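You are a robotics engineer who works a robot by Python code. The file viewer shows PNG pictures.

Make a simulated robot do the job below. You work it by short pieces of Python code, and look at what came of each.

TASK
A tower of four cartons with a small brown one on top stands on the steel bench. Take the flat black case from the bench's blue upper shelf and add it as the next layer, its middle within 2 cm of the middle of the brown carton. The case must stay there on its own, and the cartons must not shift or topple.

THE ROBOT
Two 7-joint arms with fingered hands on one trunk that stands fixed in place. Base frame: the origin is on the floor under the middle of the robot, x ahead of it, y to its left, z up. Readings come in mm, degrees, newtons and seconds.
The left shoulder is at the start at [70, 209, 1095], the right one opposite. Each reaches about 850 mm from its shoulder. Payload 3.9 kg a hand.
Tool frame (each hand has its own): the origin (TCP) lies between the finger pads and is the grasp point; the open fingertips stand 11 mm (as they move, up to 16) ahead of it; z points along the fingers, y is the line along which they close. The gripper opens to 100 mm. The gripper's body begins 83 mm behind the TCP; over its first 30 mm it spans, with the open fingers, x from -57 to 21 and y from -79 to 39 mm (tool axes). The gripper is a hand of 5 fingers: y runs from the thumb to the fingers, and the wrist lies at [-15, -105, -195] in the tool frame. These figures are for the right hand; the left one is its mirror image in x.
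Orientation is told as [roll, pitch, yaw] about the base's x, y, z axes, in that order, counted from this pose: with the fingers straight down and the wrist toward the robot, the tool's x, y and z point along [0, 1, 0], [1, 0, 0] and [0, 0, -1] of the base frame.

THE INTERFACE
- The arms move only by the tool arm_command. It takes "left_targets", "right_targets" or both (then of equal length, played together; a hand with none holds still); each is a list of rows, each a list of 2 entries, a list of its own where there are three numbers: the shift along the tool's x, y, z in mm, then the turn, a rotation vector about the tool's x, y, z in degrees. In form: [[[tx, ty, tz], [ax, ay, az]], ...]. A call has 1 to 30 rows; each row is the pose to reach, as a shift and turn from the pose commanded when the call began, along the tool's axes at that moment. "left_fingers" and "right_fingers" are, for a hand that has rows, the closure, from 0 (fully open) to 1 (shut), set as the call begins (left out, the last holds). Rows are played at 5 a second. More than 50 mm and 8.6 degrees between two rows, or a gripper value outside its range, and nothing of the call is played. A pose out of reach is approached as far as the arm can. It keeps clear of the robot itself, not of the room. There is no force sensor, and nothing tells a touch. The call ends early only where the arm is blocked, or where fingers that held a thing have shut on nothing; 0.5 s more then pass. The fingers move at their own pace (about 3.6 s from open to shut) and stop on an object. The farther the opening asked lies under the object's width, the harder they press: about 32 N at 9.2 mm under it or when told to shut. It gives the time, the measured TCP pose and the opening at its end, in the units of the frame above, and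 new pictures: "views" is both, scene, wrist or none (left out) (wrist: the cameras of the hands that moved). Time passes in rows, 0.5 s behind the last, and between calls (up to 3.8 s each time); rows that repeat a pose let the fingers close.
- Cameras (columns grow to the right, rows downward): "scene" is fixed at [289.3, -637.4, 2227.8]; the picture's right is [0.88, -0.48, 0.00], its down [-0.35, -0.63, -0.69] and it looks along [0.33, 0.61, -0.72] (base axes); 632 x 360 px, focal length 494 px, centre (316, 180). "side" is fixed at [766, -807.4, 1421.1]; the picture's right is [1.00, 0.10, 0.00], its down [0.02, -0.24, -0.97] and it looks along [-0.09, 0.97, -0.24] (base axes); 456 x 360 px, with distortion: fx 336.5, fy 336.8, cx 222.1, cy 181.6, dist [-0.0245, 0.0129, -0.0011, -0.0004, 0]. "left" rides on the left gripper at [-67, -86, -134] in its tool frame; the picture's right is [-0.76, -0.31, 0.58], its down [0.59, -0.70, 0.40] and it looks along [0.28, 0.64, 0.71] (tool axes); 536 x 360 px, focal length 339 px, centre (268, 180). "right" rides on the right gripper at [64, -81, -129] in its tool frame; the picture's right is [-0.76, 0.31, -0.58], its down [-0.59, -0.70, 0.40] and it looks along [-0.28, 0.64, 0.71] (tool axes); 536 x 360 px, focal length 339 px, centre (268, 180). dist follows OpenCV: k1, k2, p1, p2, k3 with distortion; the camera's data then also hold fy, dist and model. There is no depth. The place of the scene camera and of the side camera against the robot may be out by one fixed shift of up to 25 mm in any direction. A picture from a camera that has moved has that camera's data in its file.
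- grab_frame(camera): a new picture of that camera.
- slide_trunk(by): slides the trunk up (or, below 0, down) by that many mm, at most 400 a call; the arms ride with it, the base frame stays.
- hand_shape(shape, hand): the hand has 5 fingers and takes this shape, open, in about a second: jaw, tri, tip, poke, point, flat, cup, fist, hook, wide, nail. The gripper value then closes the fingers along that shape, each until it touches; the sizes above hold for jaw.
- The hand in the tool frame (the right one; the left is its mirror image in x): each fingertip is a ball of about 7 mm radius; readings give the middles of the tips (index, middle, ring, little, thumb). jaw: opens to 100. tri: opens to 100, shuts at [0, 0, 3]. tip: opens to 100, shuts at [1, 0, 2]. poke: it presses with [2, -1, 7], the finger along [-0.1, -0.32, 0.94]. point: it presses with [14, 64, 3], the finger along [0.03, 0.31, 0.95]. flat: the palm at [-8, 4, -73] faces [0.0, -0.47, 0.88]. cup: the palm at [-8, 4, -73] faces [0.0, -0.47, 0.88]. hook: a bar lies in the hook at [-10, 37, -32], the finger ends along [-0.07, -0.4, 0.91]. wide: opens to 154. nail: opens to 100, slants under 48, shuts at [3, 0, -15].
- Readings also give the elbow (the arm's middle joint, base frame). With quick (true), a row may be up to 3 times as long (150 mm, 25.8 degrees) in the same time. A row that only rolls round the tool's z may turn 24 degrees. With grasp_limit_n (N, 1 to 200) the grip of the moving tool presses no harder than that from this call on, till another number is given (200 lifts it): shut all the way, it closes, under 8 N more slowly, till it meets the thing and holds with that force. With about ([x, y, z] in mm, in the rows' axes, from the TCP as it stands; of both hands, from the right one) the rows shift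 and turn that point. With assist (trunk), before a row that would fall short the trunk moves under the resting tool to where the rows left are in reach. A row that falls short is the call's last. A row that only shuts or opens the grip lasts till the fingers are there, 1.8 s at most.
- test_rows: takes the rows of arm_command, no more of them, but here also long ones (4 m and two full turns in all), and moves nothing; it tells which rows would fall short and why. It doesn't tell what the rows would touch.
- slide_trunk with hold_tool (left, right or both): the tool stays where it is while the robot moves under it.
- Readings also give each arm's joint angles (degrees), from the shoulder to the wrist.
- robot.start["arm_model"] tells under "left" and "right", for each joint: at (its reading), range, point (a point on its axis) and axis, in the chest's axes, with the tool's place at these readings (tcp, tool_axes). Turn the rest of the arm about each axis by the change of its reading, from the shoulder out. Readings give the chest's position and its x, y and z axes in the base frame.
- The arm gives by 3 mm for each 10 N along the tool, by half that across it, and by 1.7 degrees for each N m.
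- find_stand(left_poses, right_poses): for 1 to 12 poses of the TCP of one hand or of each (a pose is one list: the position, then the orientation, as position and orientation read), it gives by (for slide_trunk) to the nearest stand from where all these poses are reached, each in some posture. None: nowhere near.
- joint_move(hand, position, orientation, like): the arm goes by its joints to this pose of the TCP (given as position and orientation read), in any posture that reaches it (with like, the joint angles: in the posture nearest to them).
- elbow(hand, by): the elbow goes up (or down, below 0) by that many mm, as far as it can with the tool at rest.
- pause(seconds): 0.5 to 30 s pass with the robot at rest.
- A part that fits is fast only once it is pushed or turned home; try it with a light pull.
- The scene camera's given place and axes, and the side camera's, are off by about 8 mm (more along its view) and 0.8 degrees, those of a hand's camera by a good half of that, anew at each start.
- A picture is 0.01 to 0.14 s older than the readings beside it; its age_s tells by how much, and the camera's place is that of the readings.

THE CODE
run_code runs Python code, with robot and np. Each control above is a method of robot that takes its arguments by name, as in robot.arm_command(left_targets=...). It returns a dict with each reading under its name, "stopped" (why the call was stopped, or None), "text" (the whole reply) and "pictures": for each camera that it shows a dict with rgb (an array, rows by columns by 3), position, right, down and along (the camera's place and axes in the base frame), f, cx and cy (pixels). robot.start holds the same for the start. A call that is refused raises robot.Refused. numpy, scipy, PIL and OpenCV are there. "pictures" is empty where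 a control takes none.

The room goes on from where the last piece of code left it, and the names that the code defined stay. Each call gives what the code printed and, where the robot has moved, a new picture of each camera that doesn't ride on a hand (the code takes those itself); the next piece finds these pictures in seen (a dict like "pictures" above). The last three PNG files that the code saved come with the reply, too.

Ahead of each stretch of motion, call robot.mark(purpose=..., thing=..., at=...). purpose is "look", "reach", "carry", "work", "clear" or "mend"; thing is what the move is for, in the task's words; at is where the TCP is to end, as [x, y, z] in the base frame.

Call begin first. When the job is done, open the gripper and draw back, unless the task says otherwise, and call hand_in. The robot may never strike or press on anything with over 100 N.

Request:
begin()

```text
The code runs in /workdir/runs/start0.
t: 0.0
left_position: [384.5, 198.4, 1486.7]
left_orientation: [0.0, 0.0, 6.4]
left_opening: 99.7
left_shape: jaw
left_fingertips: [[-6.1, 55.3, 0.2], [11.8, 57.7, 3.5], [28.4, 57.4, -0.2], [43.1, 53.5, -20.9], [-0.8, -58.0, 3.4]]
left_joint angles: [168.9, 10.2, 52.0, 25.5, 18.1, -158.7, 83.8]
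left_elbow: [144.2, 234.9, 1373.7]
right_position: [415.4, -119.0, 1438.0]
right_orientation: [0.0, 0.0, 6.2]
right_opening: 99.7
right_shape: jaw
right_fingertips: [[6.7, 55.4, 0.8], [-11.1, 56.5, 4.3], [-27.6, 56.6, 0.4], [-42.8, 52.9, -21.7], [-1.0, -58.6, 2.7]]
right_joint angles: [169.6, 16.7, 57.6, 49.2, 1.5, -129.1, 68.3]
right_elbow: [136.9, -267.6, 1373.2]
trunk travel left (down, up): [-737.0, 103.0]
chest position: [1.0, 0.4, 1095.2]
chest axes: [[1.0, 0.0, 0.0], [0.0, 1.0, 0.0], [0.0, 0.0, 1.0]]
at 0 s; pictures: scene, side
```

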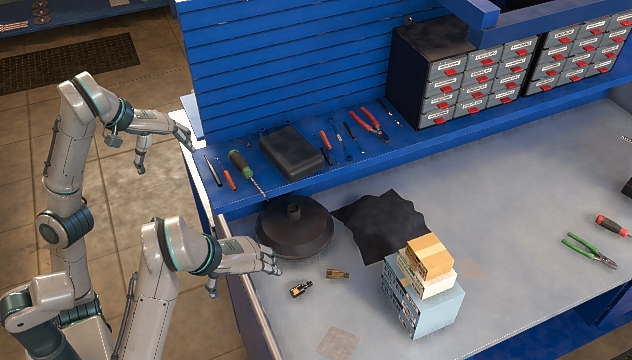

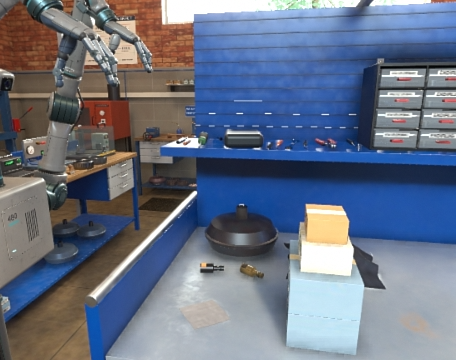

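```python
from PIL import Image
import json
print(robot.start.keys())
print(robot.start['arm_model'])
P={}
for c in ['scene','side','left','right']:
    r=robot.grab_frame(camera=c)
    P[c]=r['pictures'][c]
    print(c,{k:v for k,v in P[c].items() if k!='rgb'})
def save(p,name,box=None,s=2):
    im=Image.fromarray(p['rgb'] if isinstance(p,dict) else p)
    if box: im=im.crop(box)
    im=im.resize((int(im.width*s),int(im.height*s)),Image.LANCZOS)
    im.save(name)
save(P['scene'],'scene.png',s=2.5)
save(P['left'],'left.png')
save(P['right'],'right.png')
```

```text
dict_keys(['stopped', 'text', 't', 'left_position', 'left_orientation', 'left_opening', 'left_shape', 'left_fingertips', 'left_joint angles', 'left_elbow', 'right_position', 'right_orientation', 'right_opening', 'right_shape', 'right_fingertips', 'right_joint angles', 'right_elbow', 'trunk travel left (down, up)', 'chest position', 'chest axes', 'pictures', 'arm_model'])
{'left': {'at': [168.86, 10.21, 52.0, 25.47, 18.12, -158.74, 83.78], 'range': [[-66.0, 170.0], [-23.0, 147.0], [-147.0, 147.0], [2.0, 144.0], [-164.0, 164.0], [-164.0, 164.0], [-172.0, 172.0]], 'point': [[70.0, 139.5, 0.0], [70.0, 208.7, 0.0], [86.4, 224.1, 83.5], [143.5, 236.8, 278.8], [176.8, 241.1, 385.4], [278.2, 201.4, 586.9], [311.1, 205.1, 543.0]], 'axis': [[0.0, -1.0, 0.0], [-0.9812, 0.0, 0.1932], [-0.1901, -0.1772, -0.9656], [0.752, 0.606, -0.2593], [-0.443, 0.1734, -0.8796], [-0.9719, -0.2029, -0.1191], [-0.5985, -0.0667, 0.7983]], 'slides': [False, False, False, False, False, False, False], 'tcp': [384.5, 198.2, 392.0], 'tool_axes': [[-0.1108, 0.9938, 0.0], [0.9938, 0.1108, 0.0005], [0.0005, 0.0, -1.0]]}, 'right': {'at': [169.6, 16.67, 57.61, 49.2, 1.53, -129.13, 68.28], 'range': [[-66.0, 170.0], [-23.0, 147.0], [-147.0, 147.0], [2.0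, 144.0], [-164.0, 164.0], [-164.0, 164.0], [-172.0, 172.0]], 'point': [[70.0, -139.5, 0.0], [70.0, -208.7, 0.0], [84.9, -233.5, 81.4], [136.7, -267.4, 275.7], [188.3, -243.7, 372.0], [313.1, -146.3, 537.6], [346.0, -142.7, 493.7]], 'axis': [[0.0, -1.0, 0.0], [0.9836, 0.0, -0.1805], [0.1729, -0.2868, 0.9422], [-0.8028, 0.5132, 0.3036], [0.545, 0.425, 0.7228], [0.9731, -0.2144, 0.0843], [0.5979, 0.0668, -0.7988]], 'slides': [False, False, False, False, False, False, False], 'tcp': [416.0, -119.7, 342.6], 'tool_axes': [[-0.1104, 0.9939, 0.0004], [0.9939, 0.1104, -0.0002], [-0.0002, 0.0004, -1.0]]}}
scene {'position': array([ 289.3, -637.4, 2227.8]), 'right': array([ 0.8772, -0.4802,  0.    ]), 'down': array([-0.347 , -0.6339, -0.6913]), 'along': array([ 0.3319,  0.6064, -0.7226]), 'f': 494.5, 'cx': 316.0, 'cy': 180.0, 'age_s': 0.035}
side {'position': array([ 766. , -807.4, 1421.1]), 'right': array([0.9955, 0.095 , 0.    ]), 'down': array([ 0.0231, -0.2418, -0.9701]), 'along': array([-0.0921,  0.9657, -0.2429]), 'f': 336.5, 'cx': 222.1, 'cy': 181.6, 'fy': 336.8, 'dist': array([-0.0245,  0.0129, -0.0011, -0.0004,  0.    ]), 'model': 'radial', 'age_s': 0.055}
left {'position': array([ 307.1,  122.9, 1620.5]), 'right': array([-0.222 , -0.7855, -0.5777]), 'down': array([-0.7635,  0.5086, -0.3981]), 'along': array([ 0.6065,  0.3527, -0.7126]), 'f': 338.8, 'cx': 268.0, 'cy': 180.0, 'age_s': 0.047}
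right {'position': array([ 328.6,  -64.2, 1568.2]), 'right': array([ 0.3888, -0.7188,  0.5764]), 'down': array([-0.6343, -0.6625, -0.3984]), 'along': array([ 0.6683, -0.2106, -0.7135]), 'f': 338.8, 'cx': 268.0, 'cy': 180.0, 'age_s': 0.026}
at 0 s; pictures: scene.png, left.png, right.png
```

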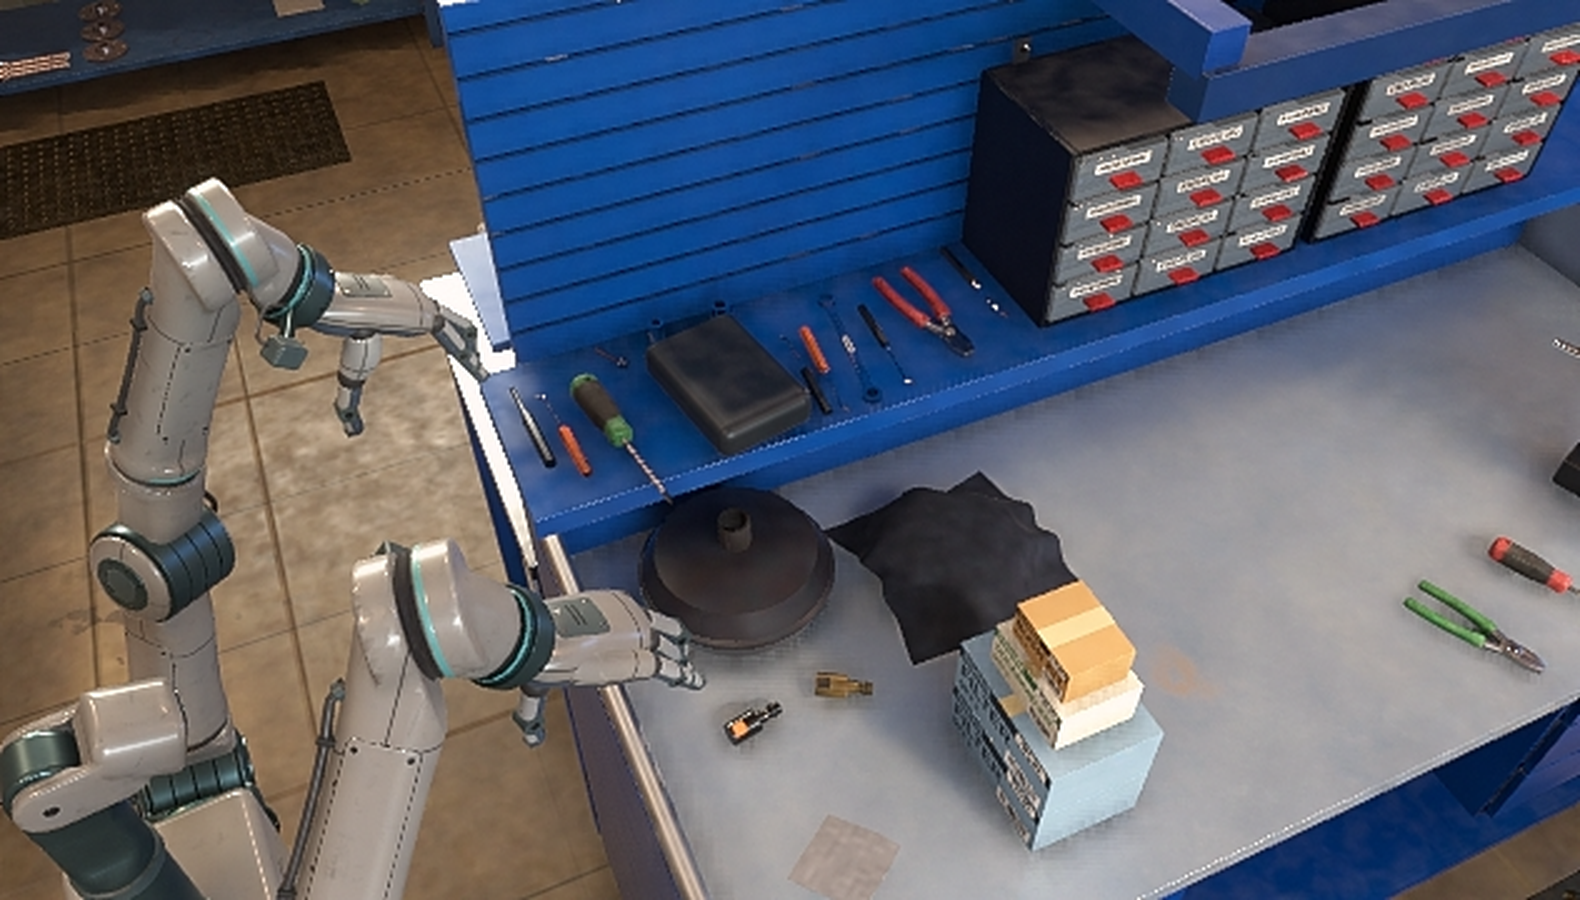

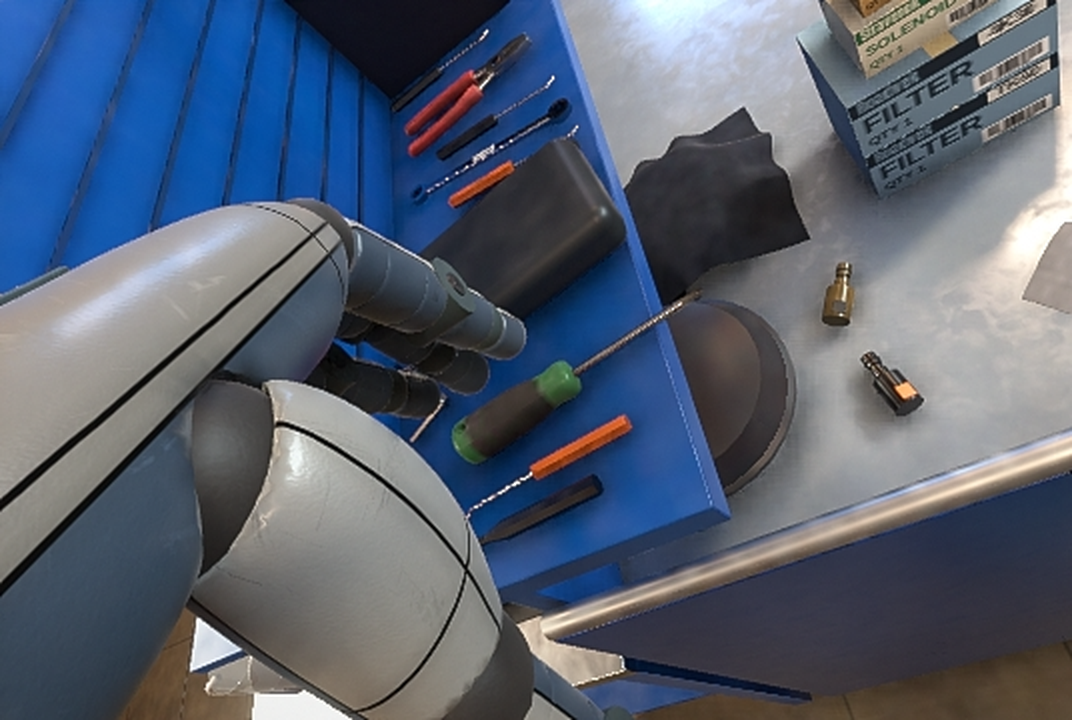

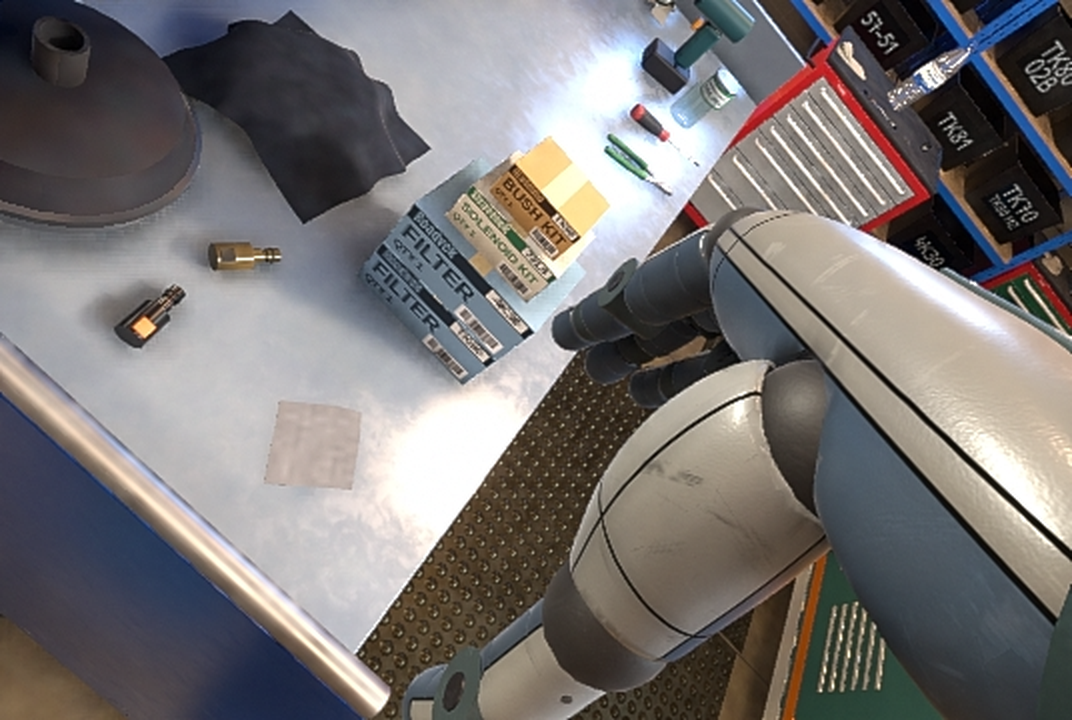

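```python
from PIL import ImageDraw
import cv2
def avg(c,n=6):
    L=[robot.grab_frame(camera=c)['pictures'][c] for i in range(n)]
    p=dict(L[-1]); p['rgb']=np.mean([l['rgb'].astype(float) for l in L],0).round().astype(np.uint8)
    return p
P={c:avg(c) for c in ['scene','side','left','right']}
def zoom(p,name,box,s=10,step=10,gam=1.0,pts=None,lines=None):
    a=p['rgb']
    if gam!=1: a=(255*(a/255.)**gam).astype(np.uint8)
    im=Image.fromarray(a).crop(box)
    im=im.resize((im.width*s,im.height*s),Image.BICUBIC)
    d=ImageDraw.Draw(im)
    for x in range(-(-box[0]//step)*step,box[2],step):
        X=(x-box[0])*s; d.line([(X,0),(X,8)],fill='yellow'); d.text((X+2,8),str(x),fill='yellow')
    for y in range(-(-box[1]//step)*step,box[3],step):
        Y=(y-box[1])*s; d.line([(0,Y),(8,Y)],fill='yellow'); d.text((10,Y-4),str(y),fill='yellow')
    f=lambda q:((q[0]-box[0])*s,(q[1]-box[1])*s)
    if pts is not None:
        for q in pts:
            X,Y=f(q); d.ellipse([X-3,Y-3,X+3,Y+3],outline='red')
    if lines is not None:
        for a,b in lines: d.line([f(a),f(b)],fill='red')
    im.save(name)
zoom(P['scene'],'a.png',(240,105,350,195),10,gam=0.7)
zoom(P['side'],'b.png',(190,110,300,170),10,gam=0.7)
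zoom(P['left'],'c.png',(190,50,340,180),8,gam=0.7)
```

```text
at 0 s; pictures: a.png, b.png, c.png
```

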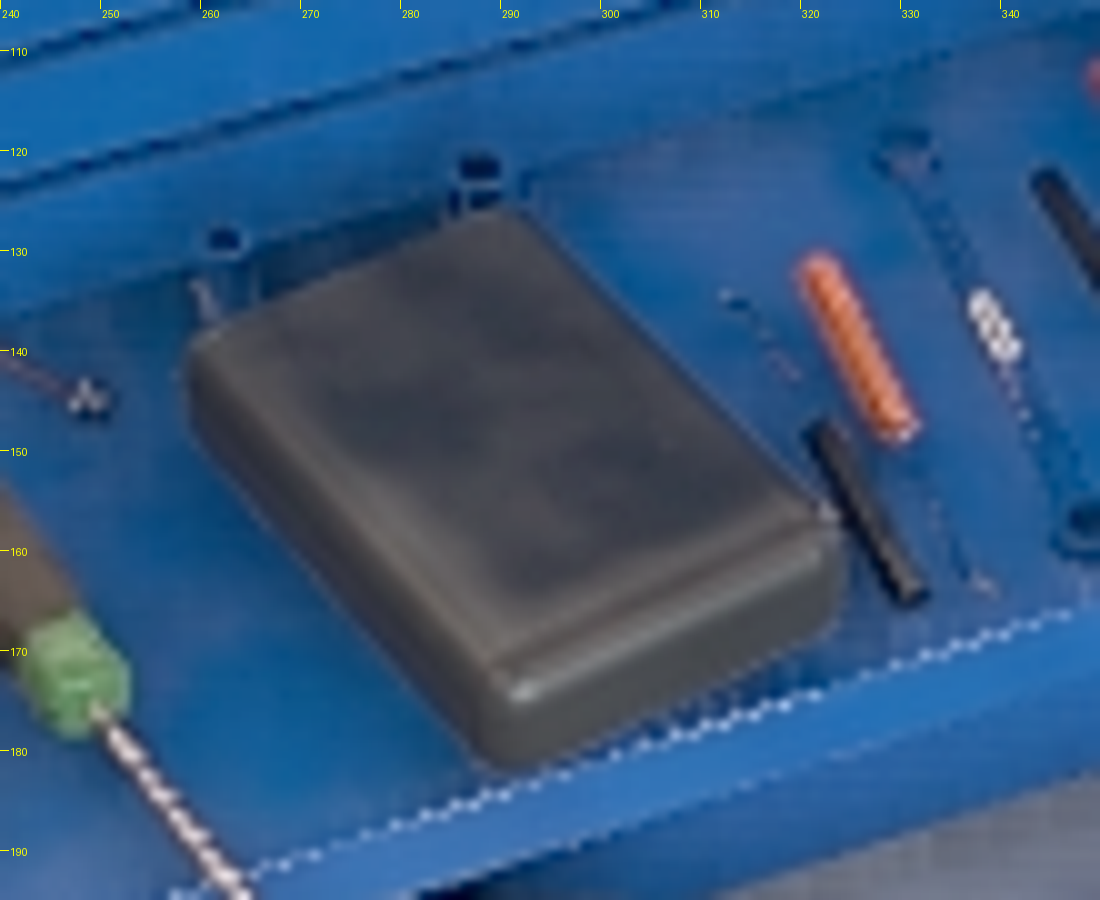

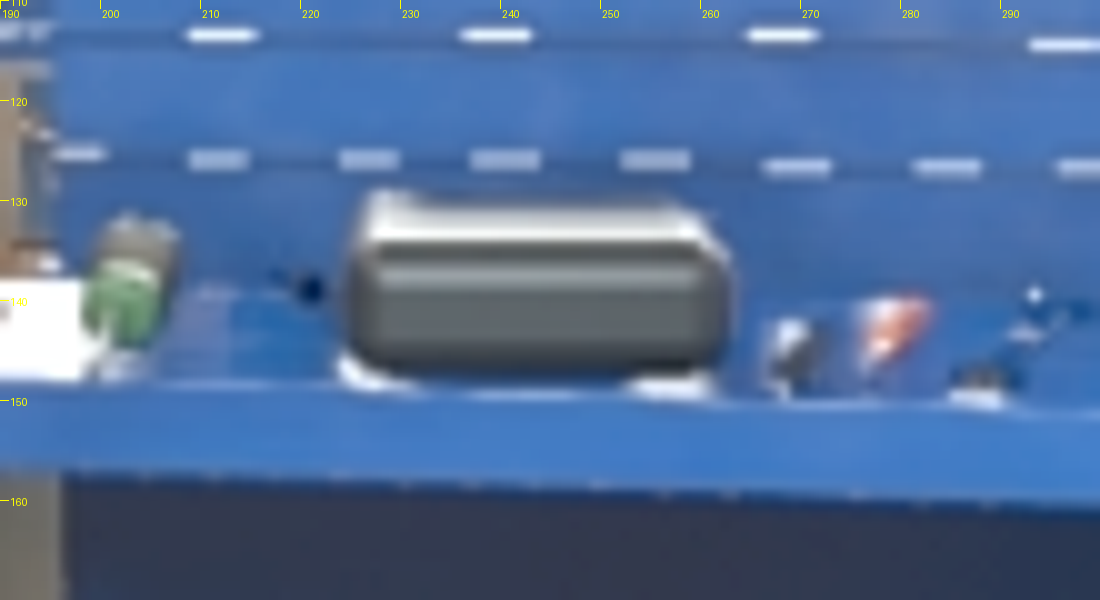

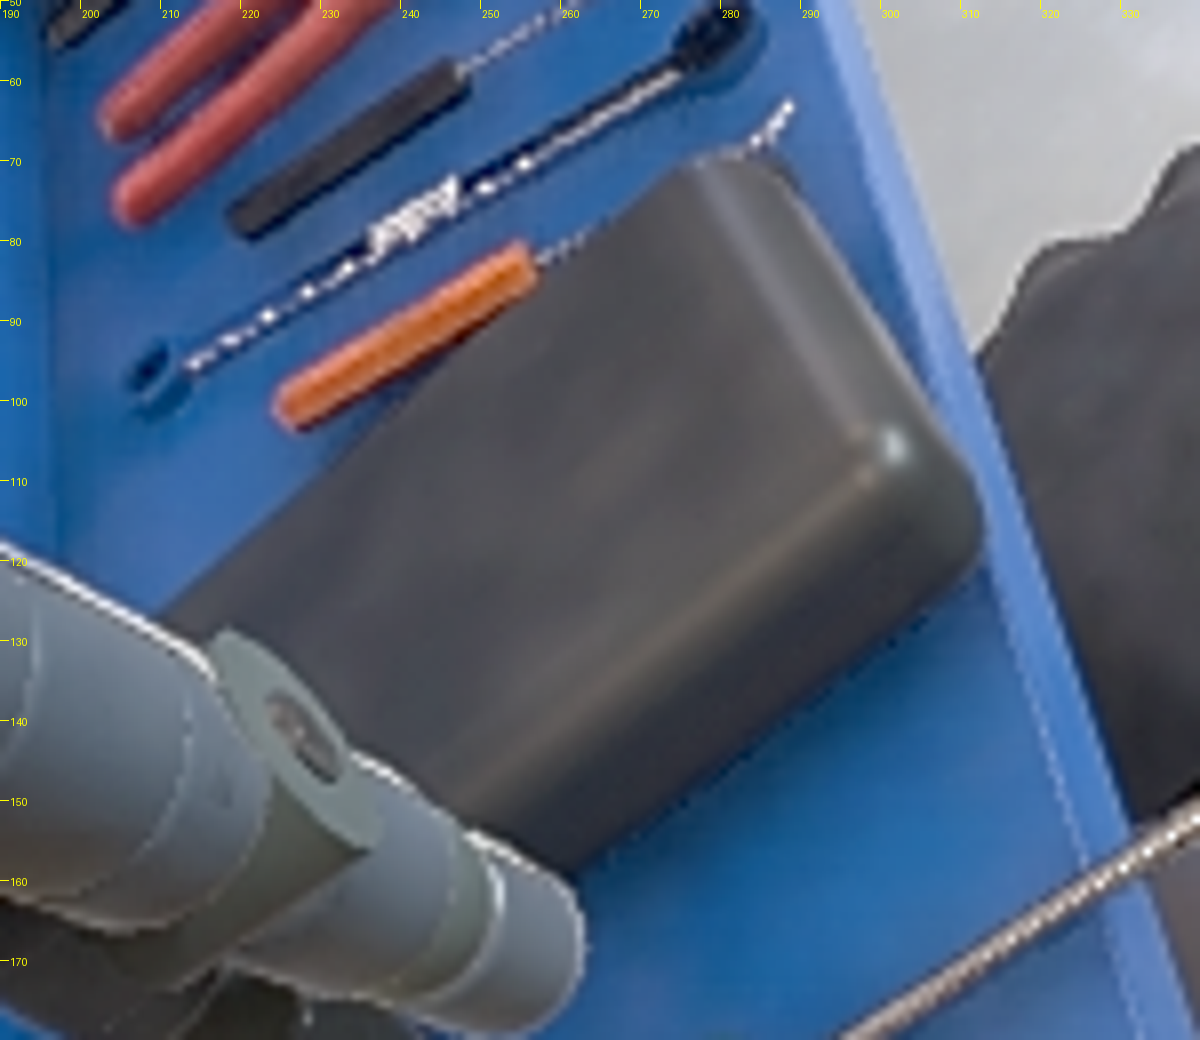

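```python
zoom(P['scene'],'a2.png',(370,222,480,347),9)
zoom(P['side'],'b2.png',(270,195,390,360),7)
zoom(P['right'],'c2.png',(170,60,320,200),8)
```

```text
at 0 s; pictures: a2.png, b2.png, c2.png
```

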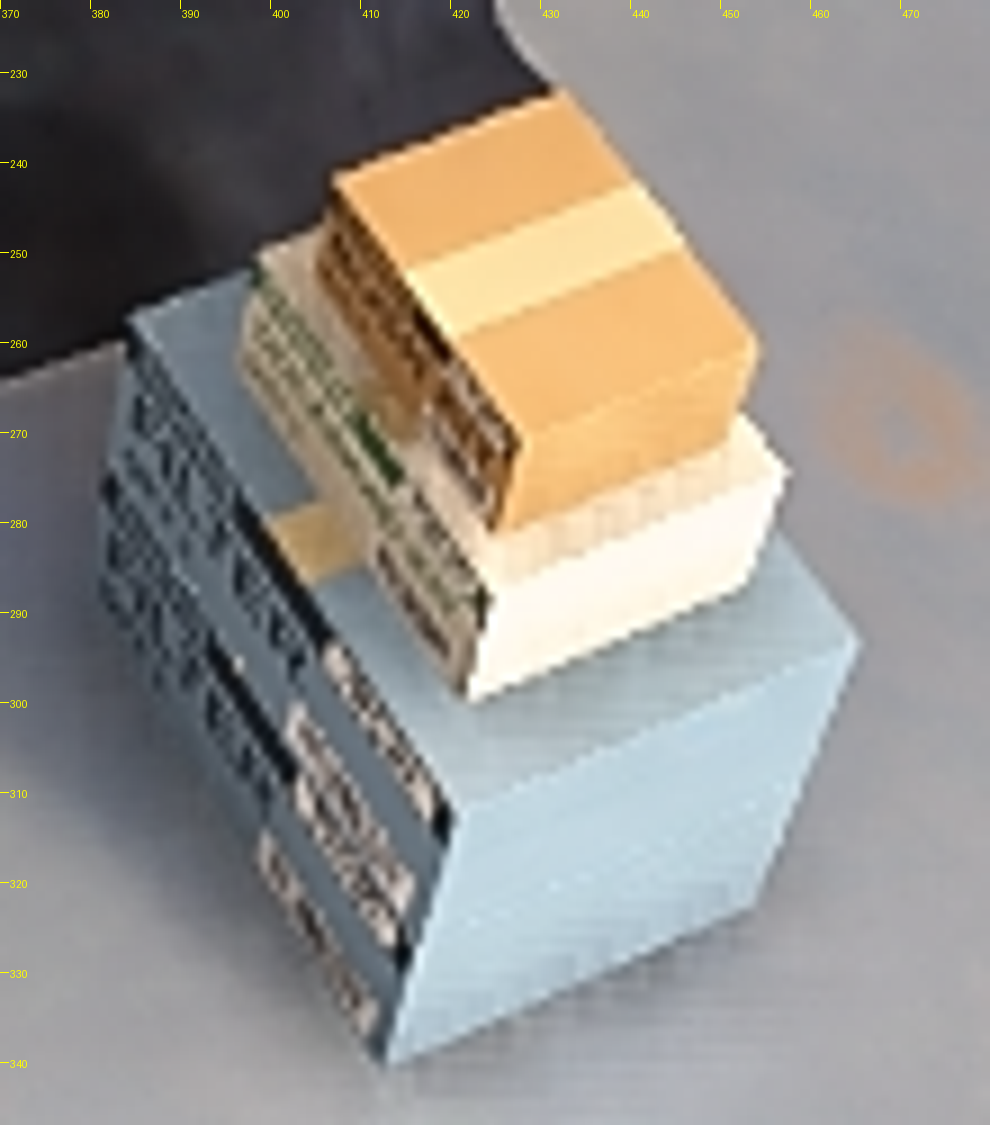

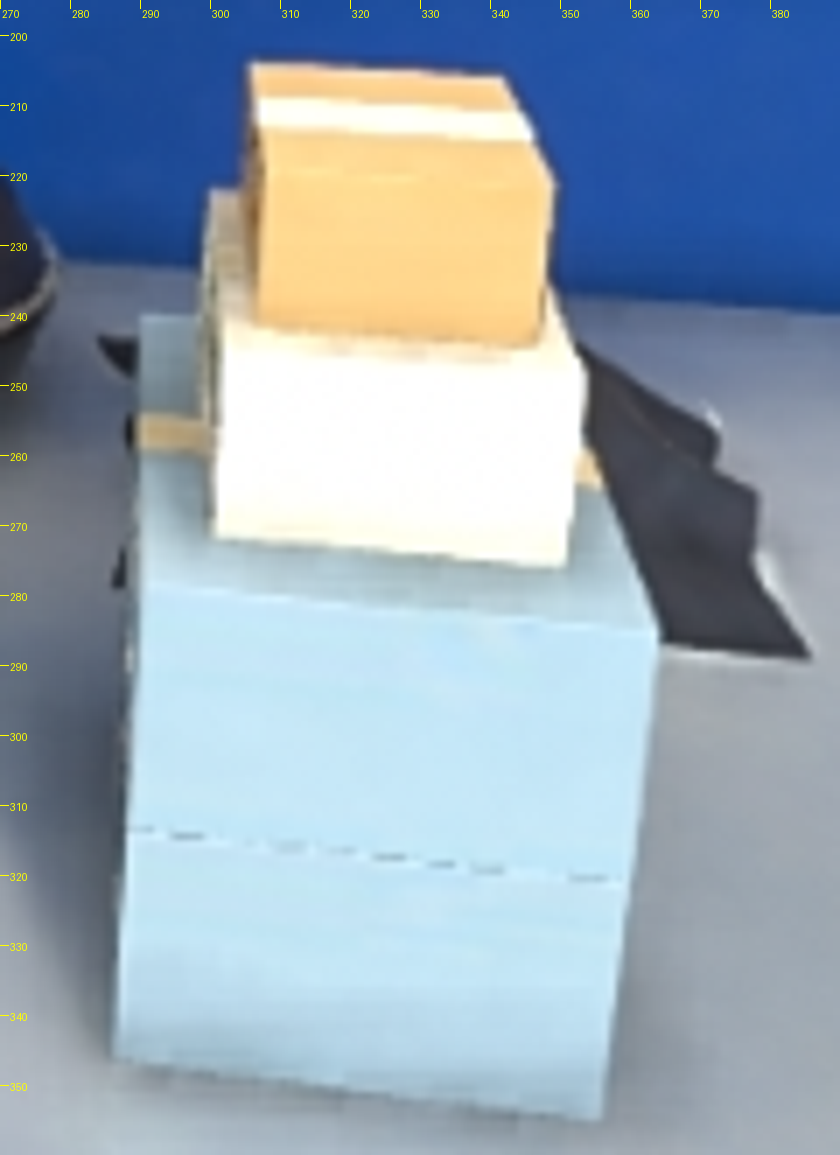

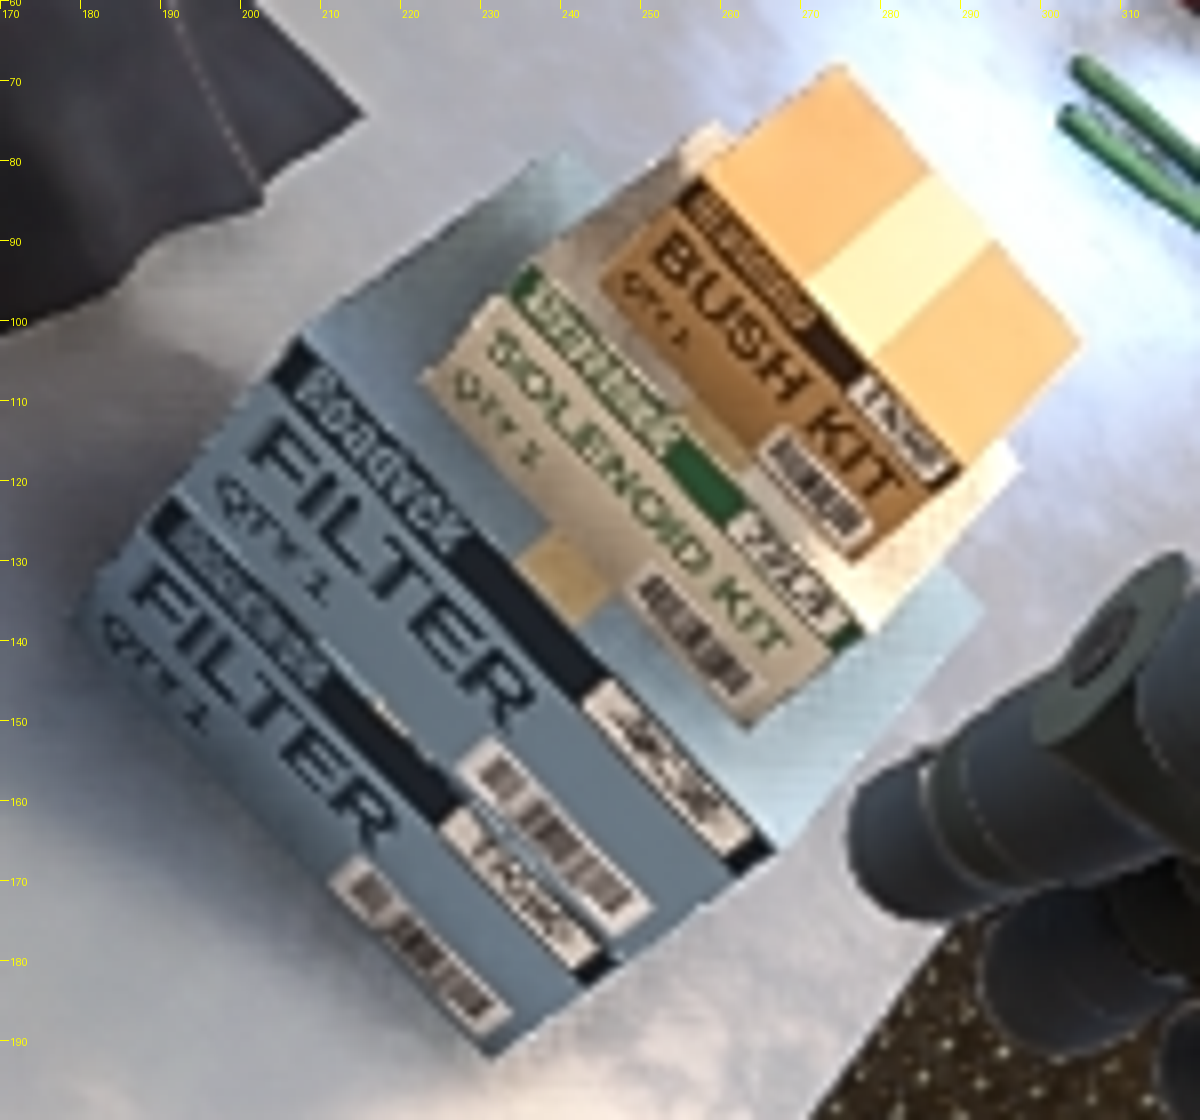

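```python
zoom(P['scene'],'a.png',(120,120,300,310),6)
zoom(P['side'],'b.png',(40,20,220,170),6)
zoom(P['left'],'c.png',(376,0,536,220),6)
```

```text
at 0 s; pictures: a.png, b.png, c.png
```

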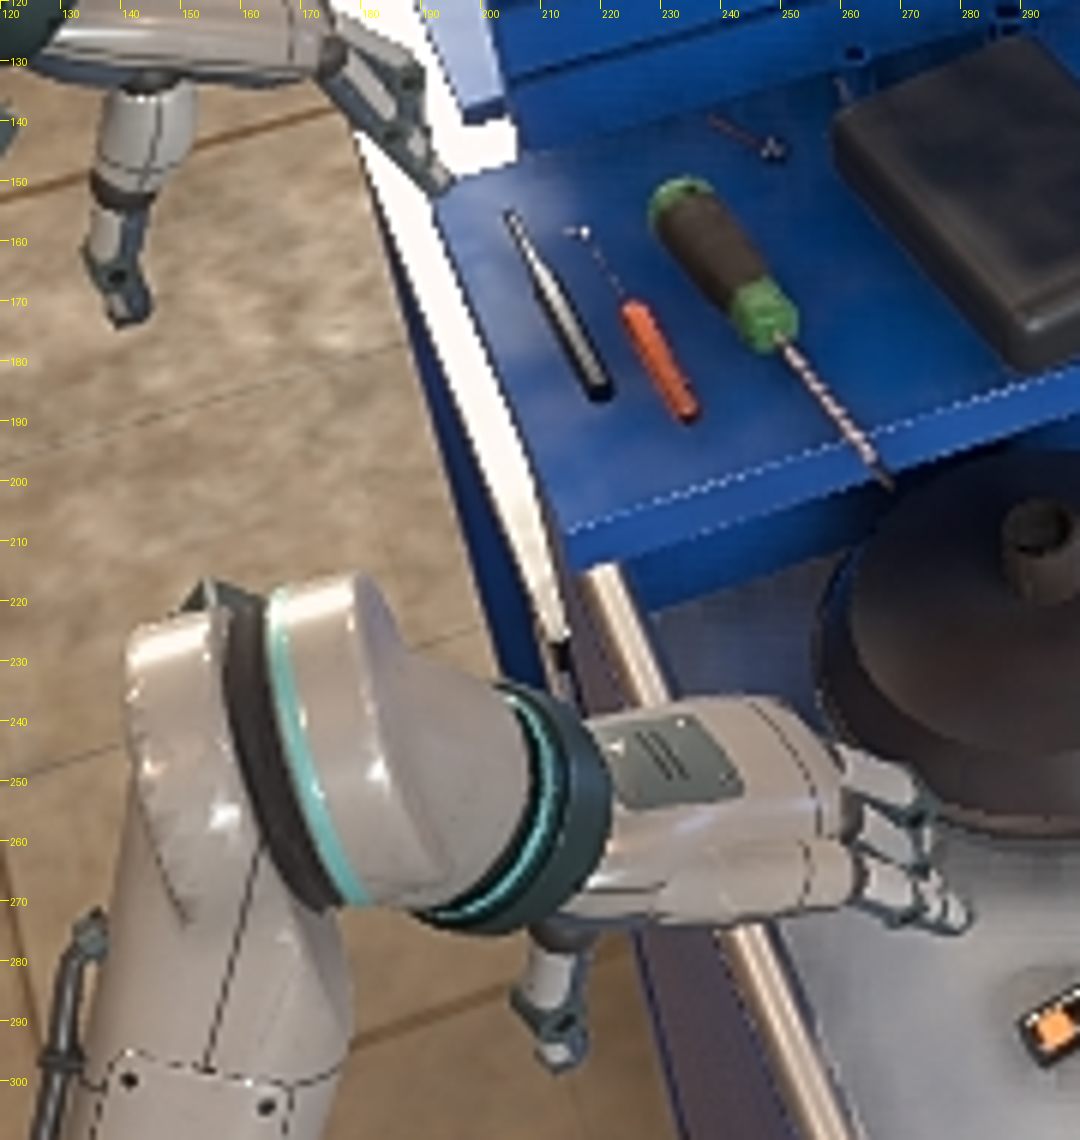

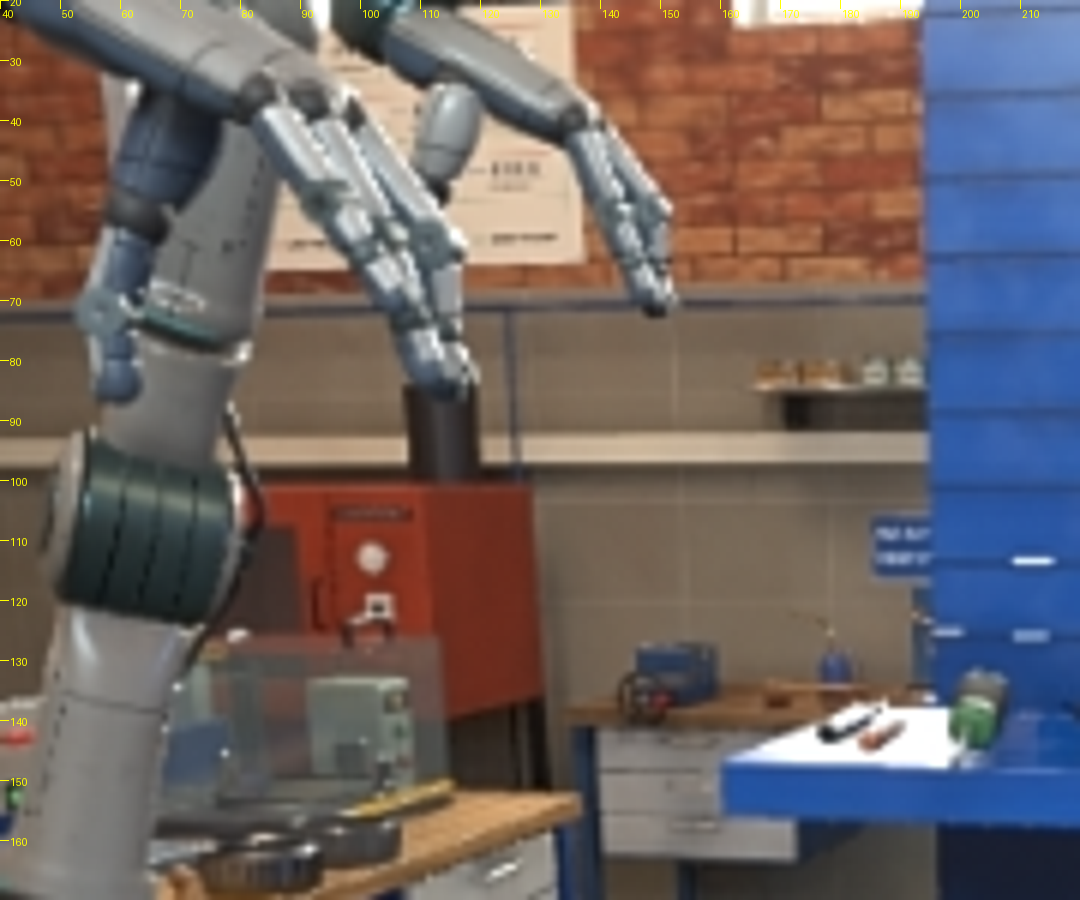

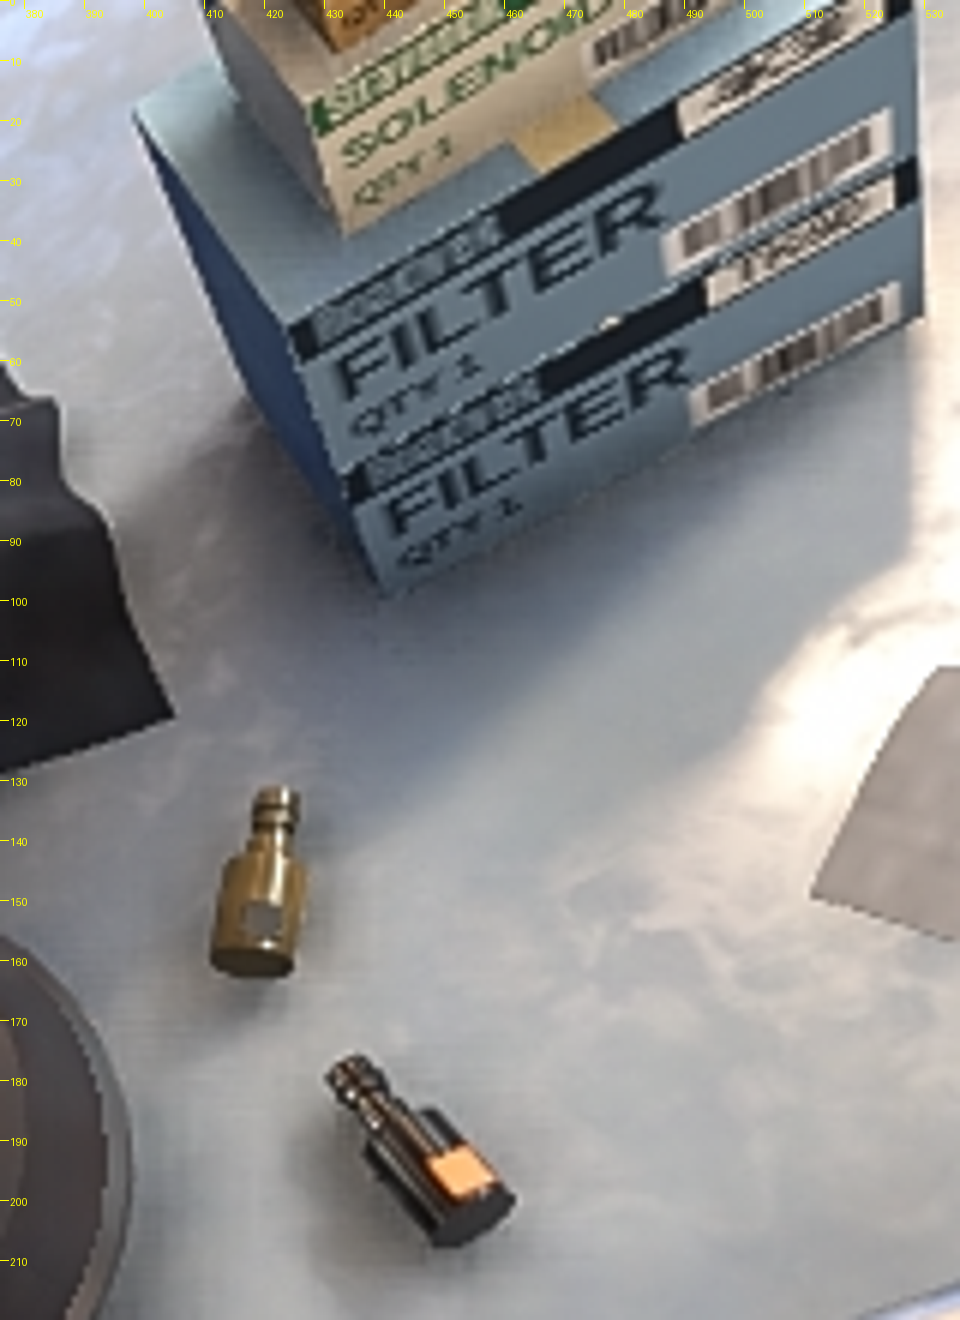

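```python
zoom(P['left'],'a2.png',(200,130,380,290),6)
zoom(P['right'],'b2.png',(0,0,200,260),5)
zoom(P['scene'],'c2.png',(270,180,440,360),6)
```

```text
at 0 s; pictures: a2.png, b2.png, c2.png
```

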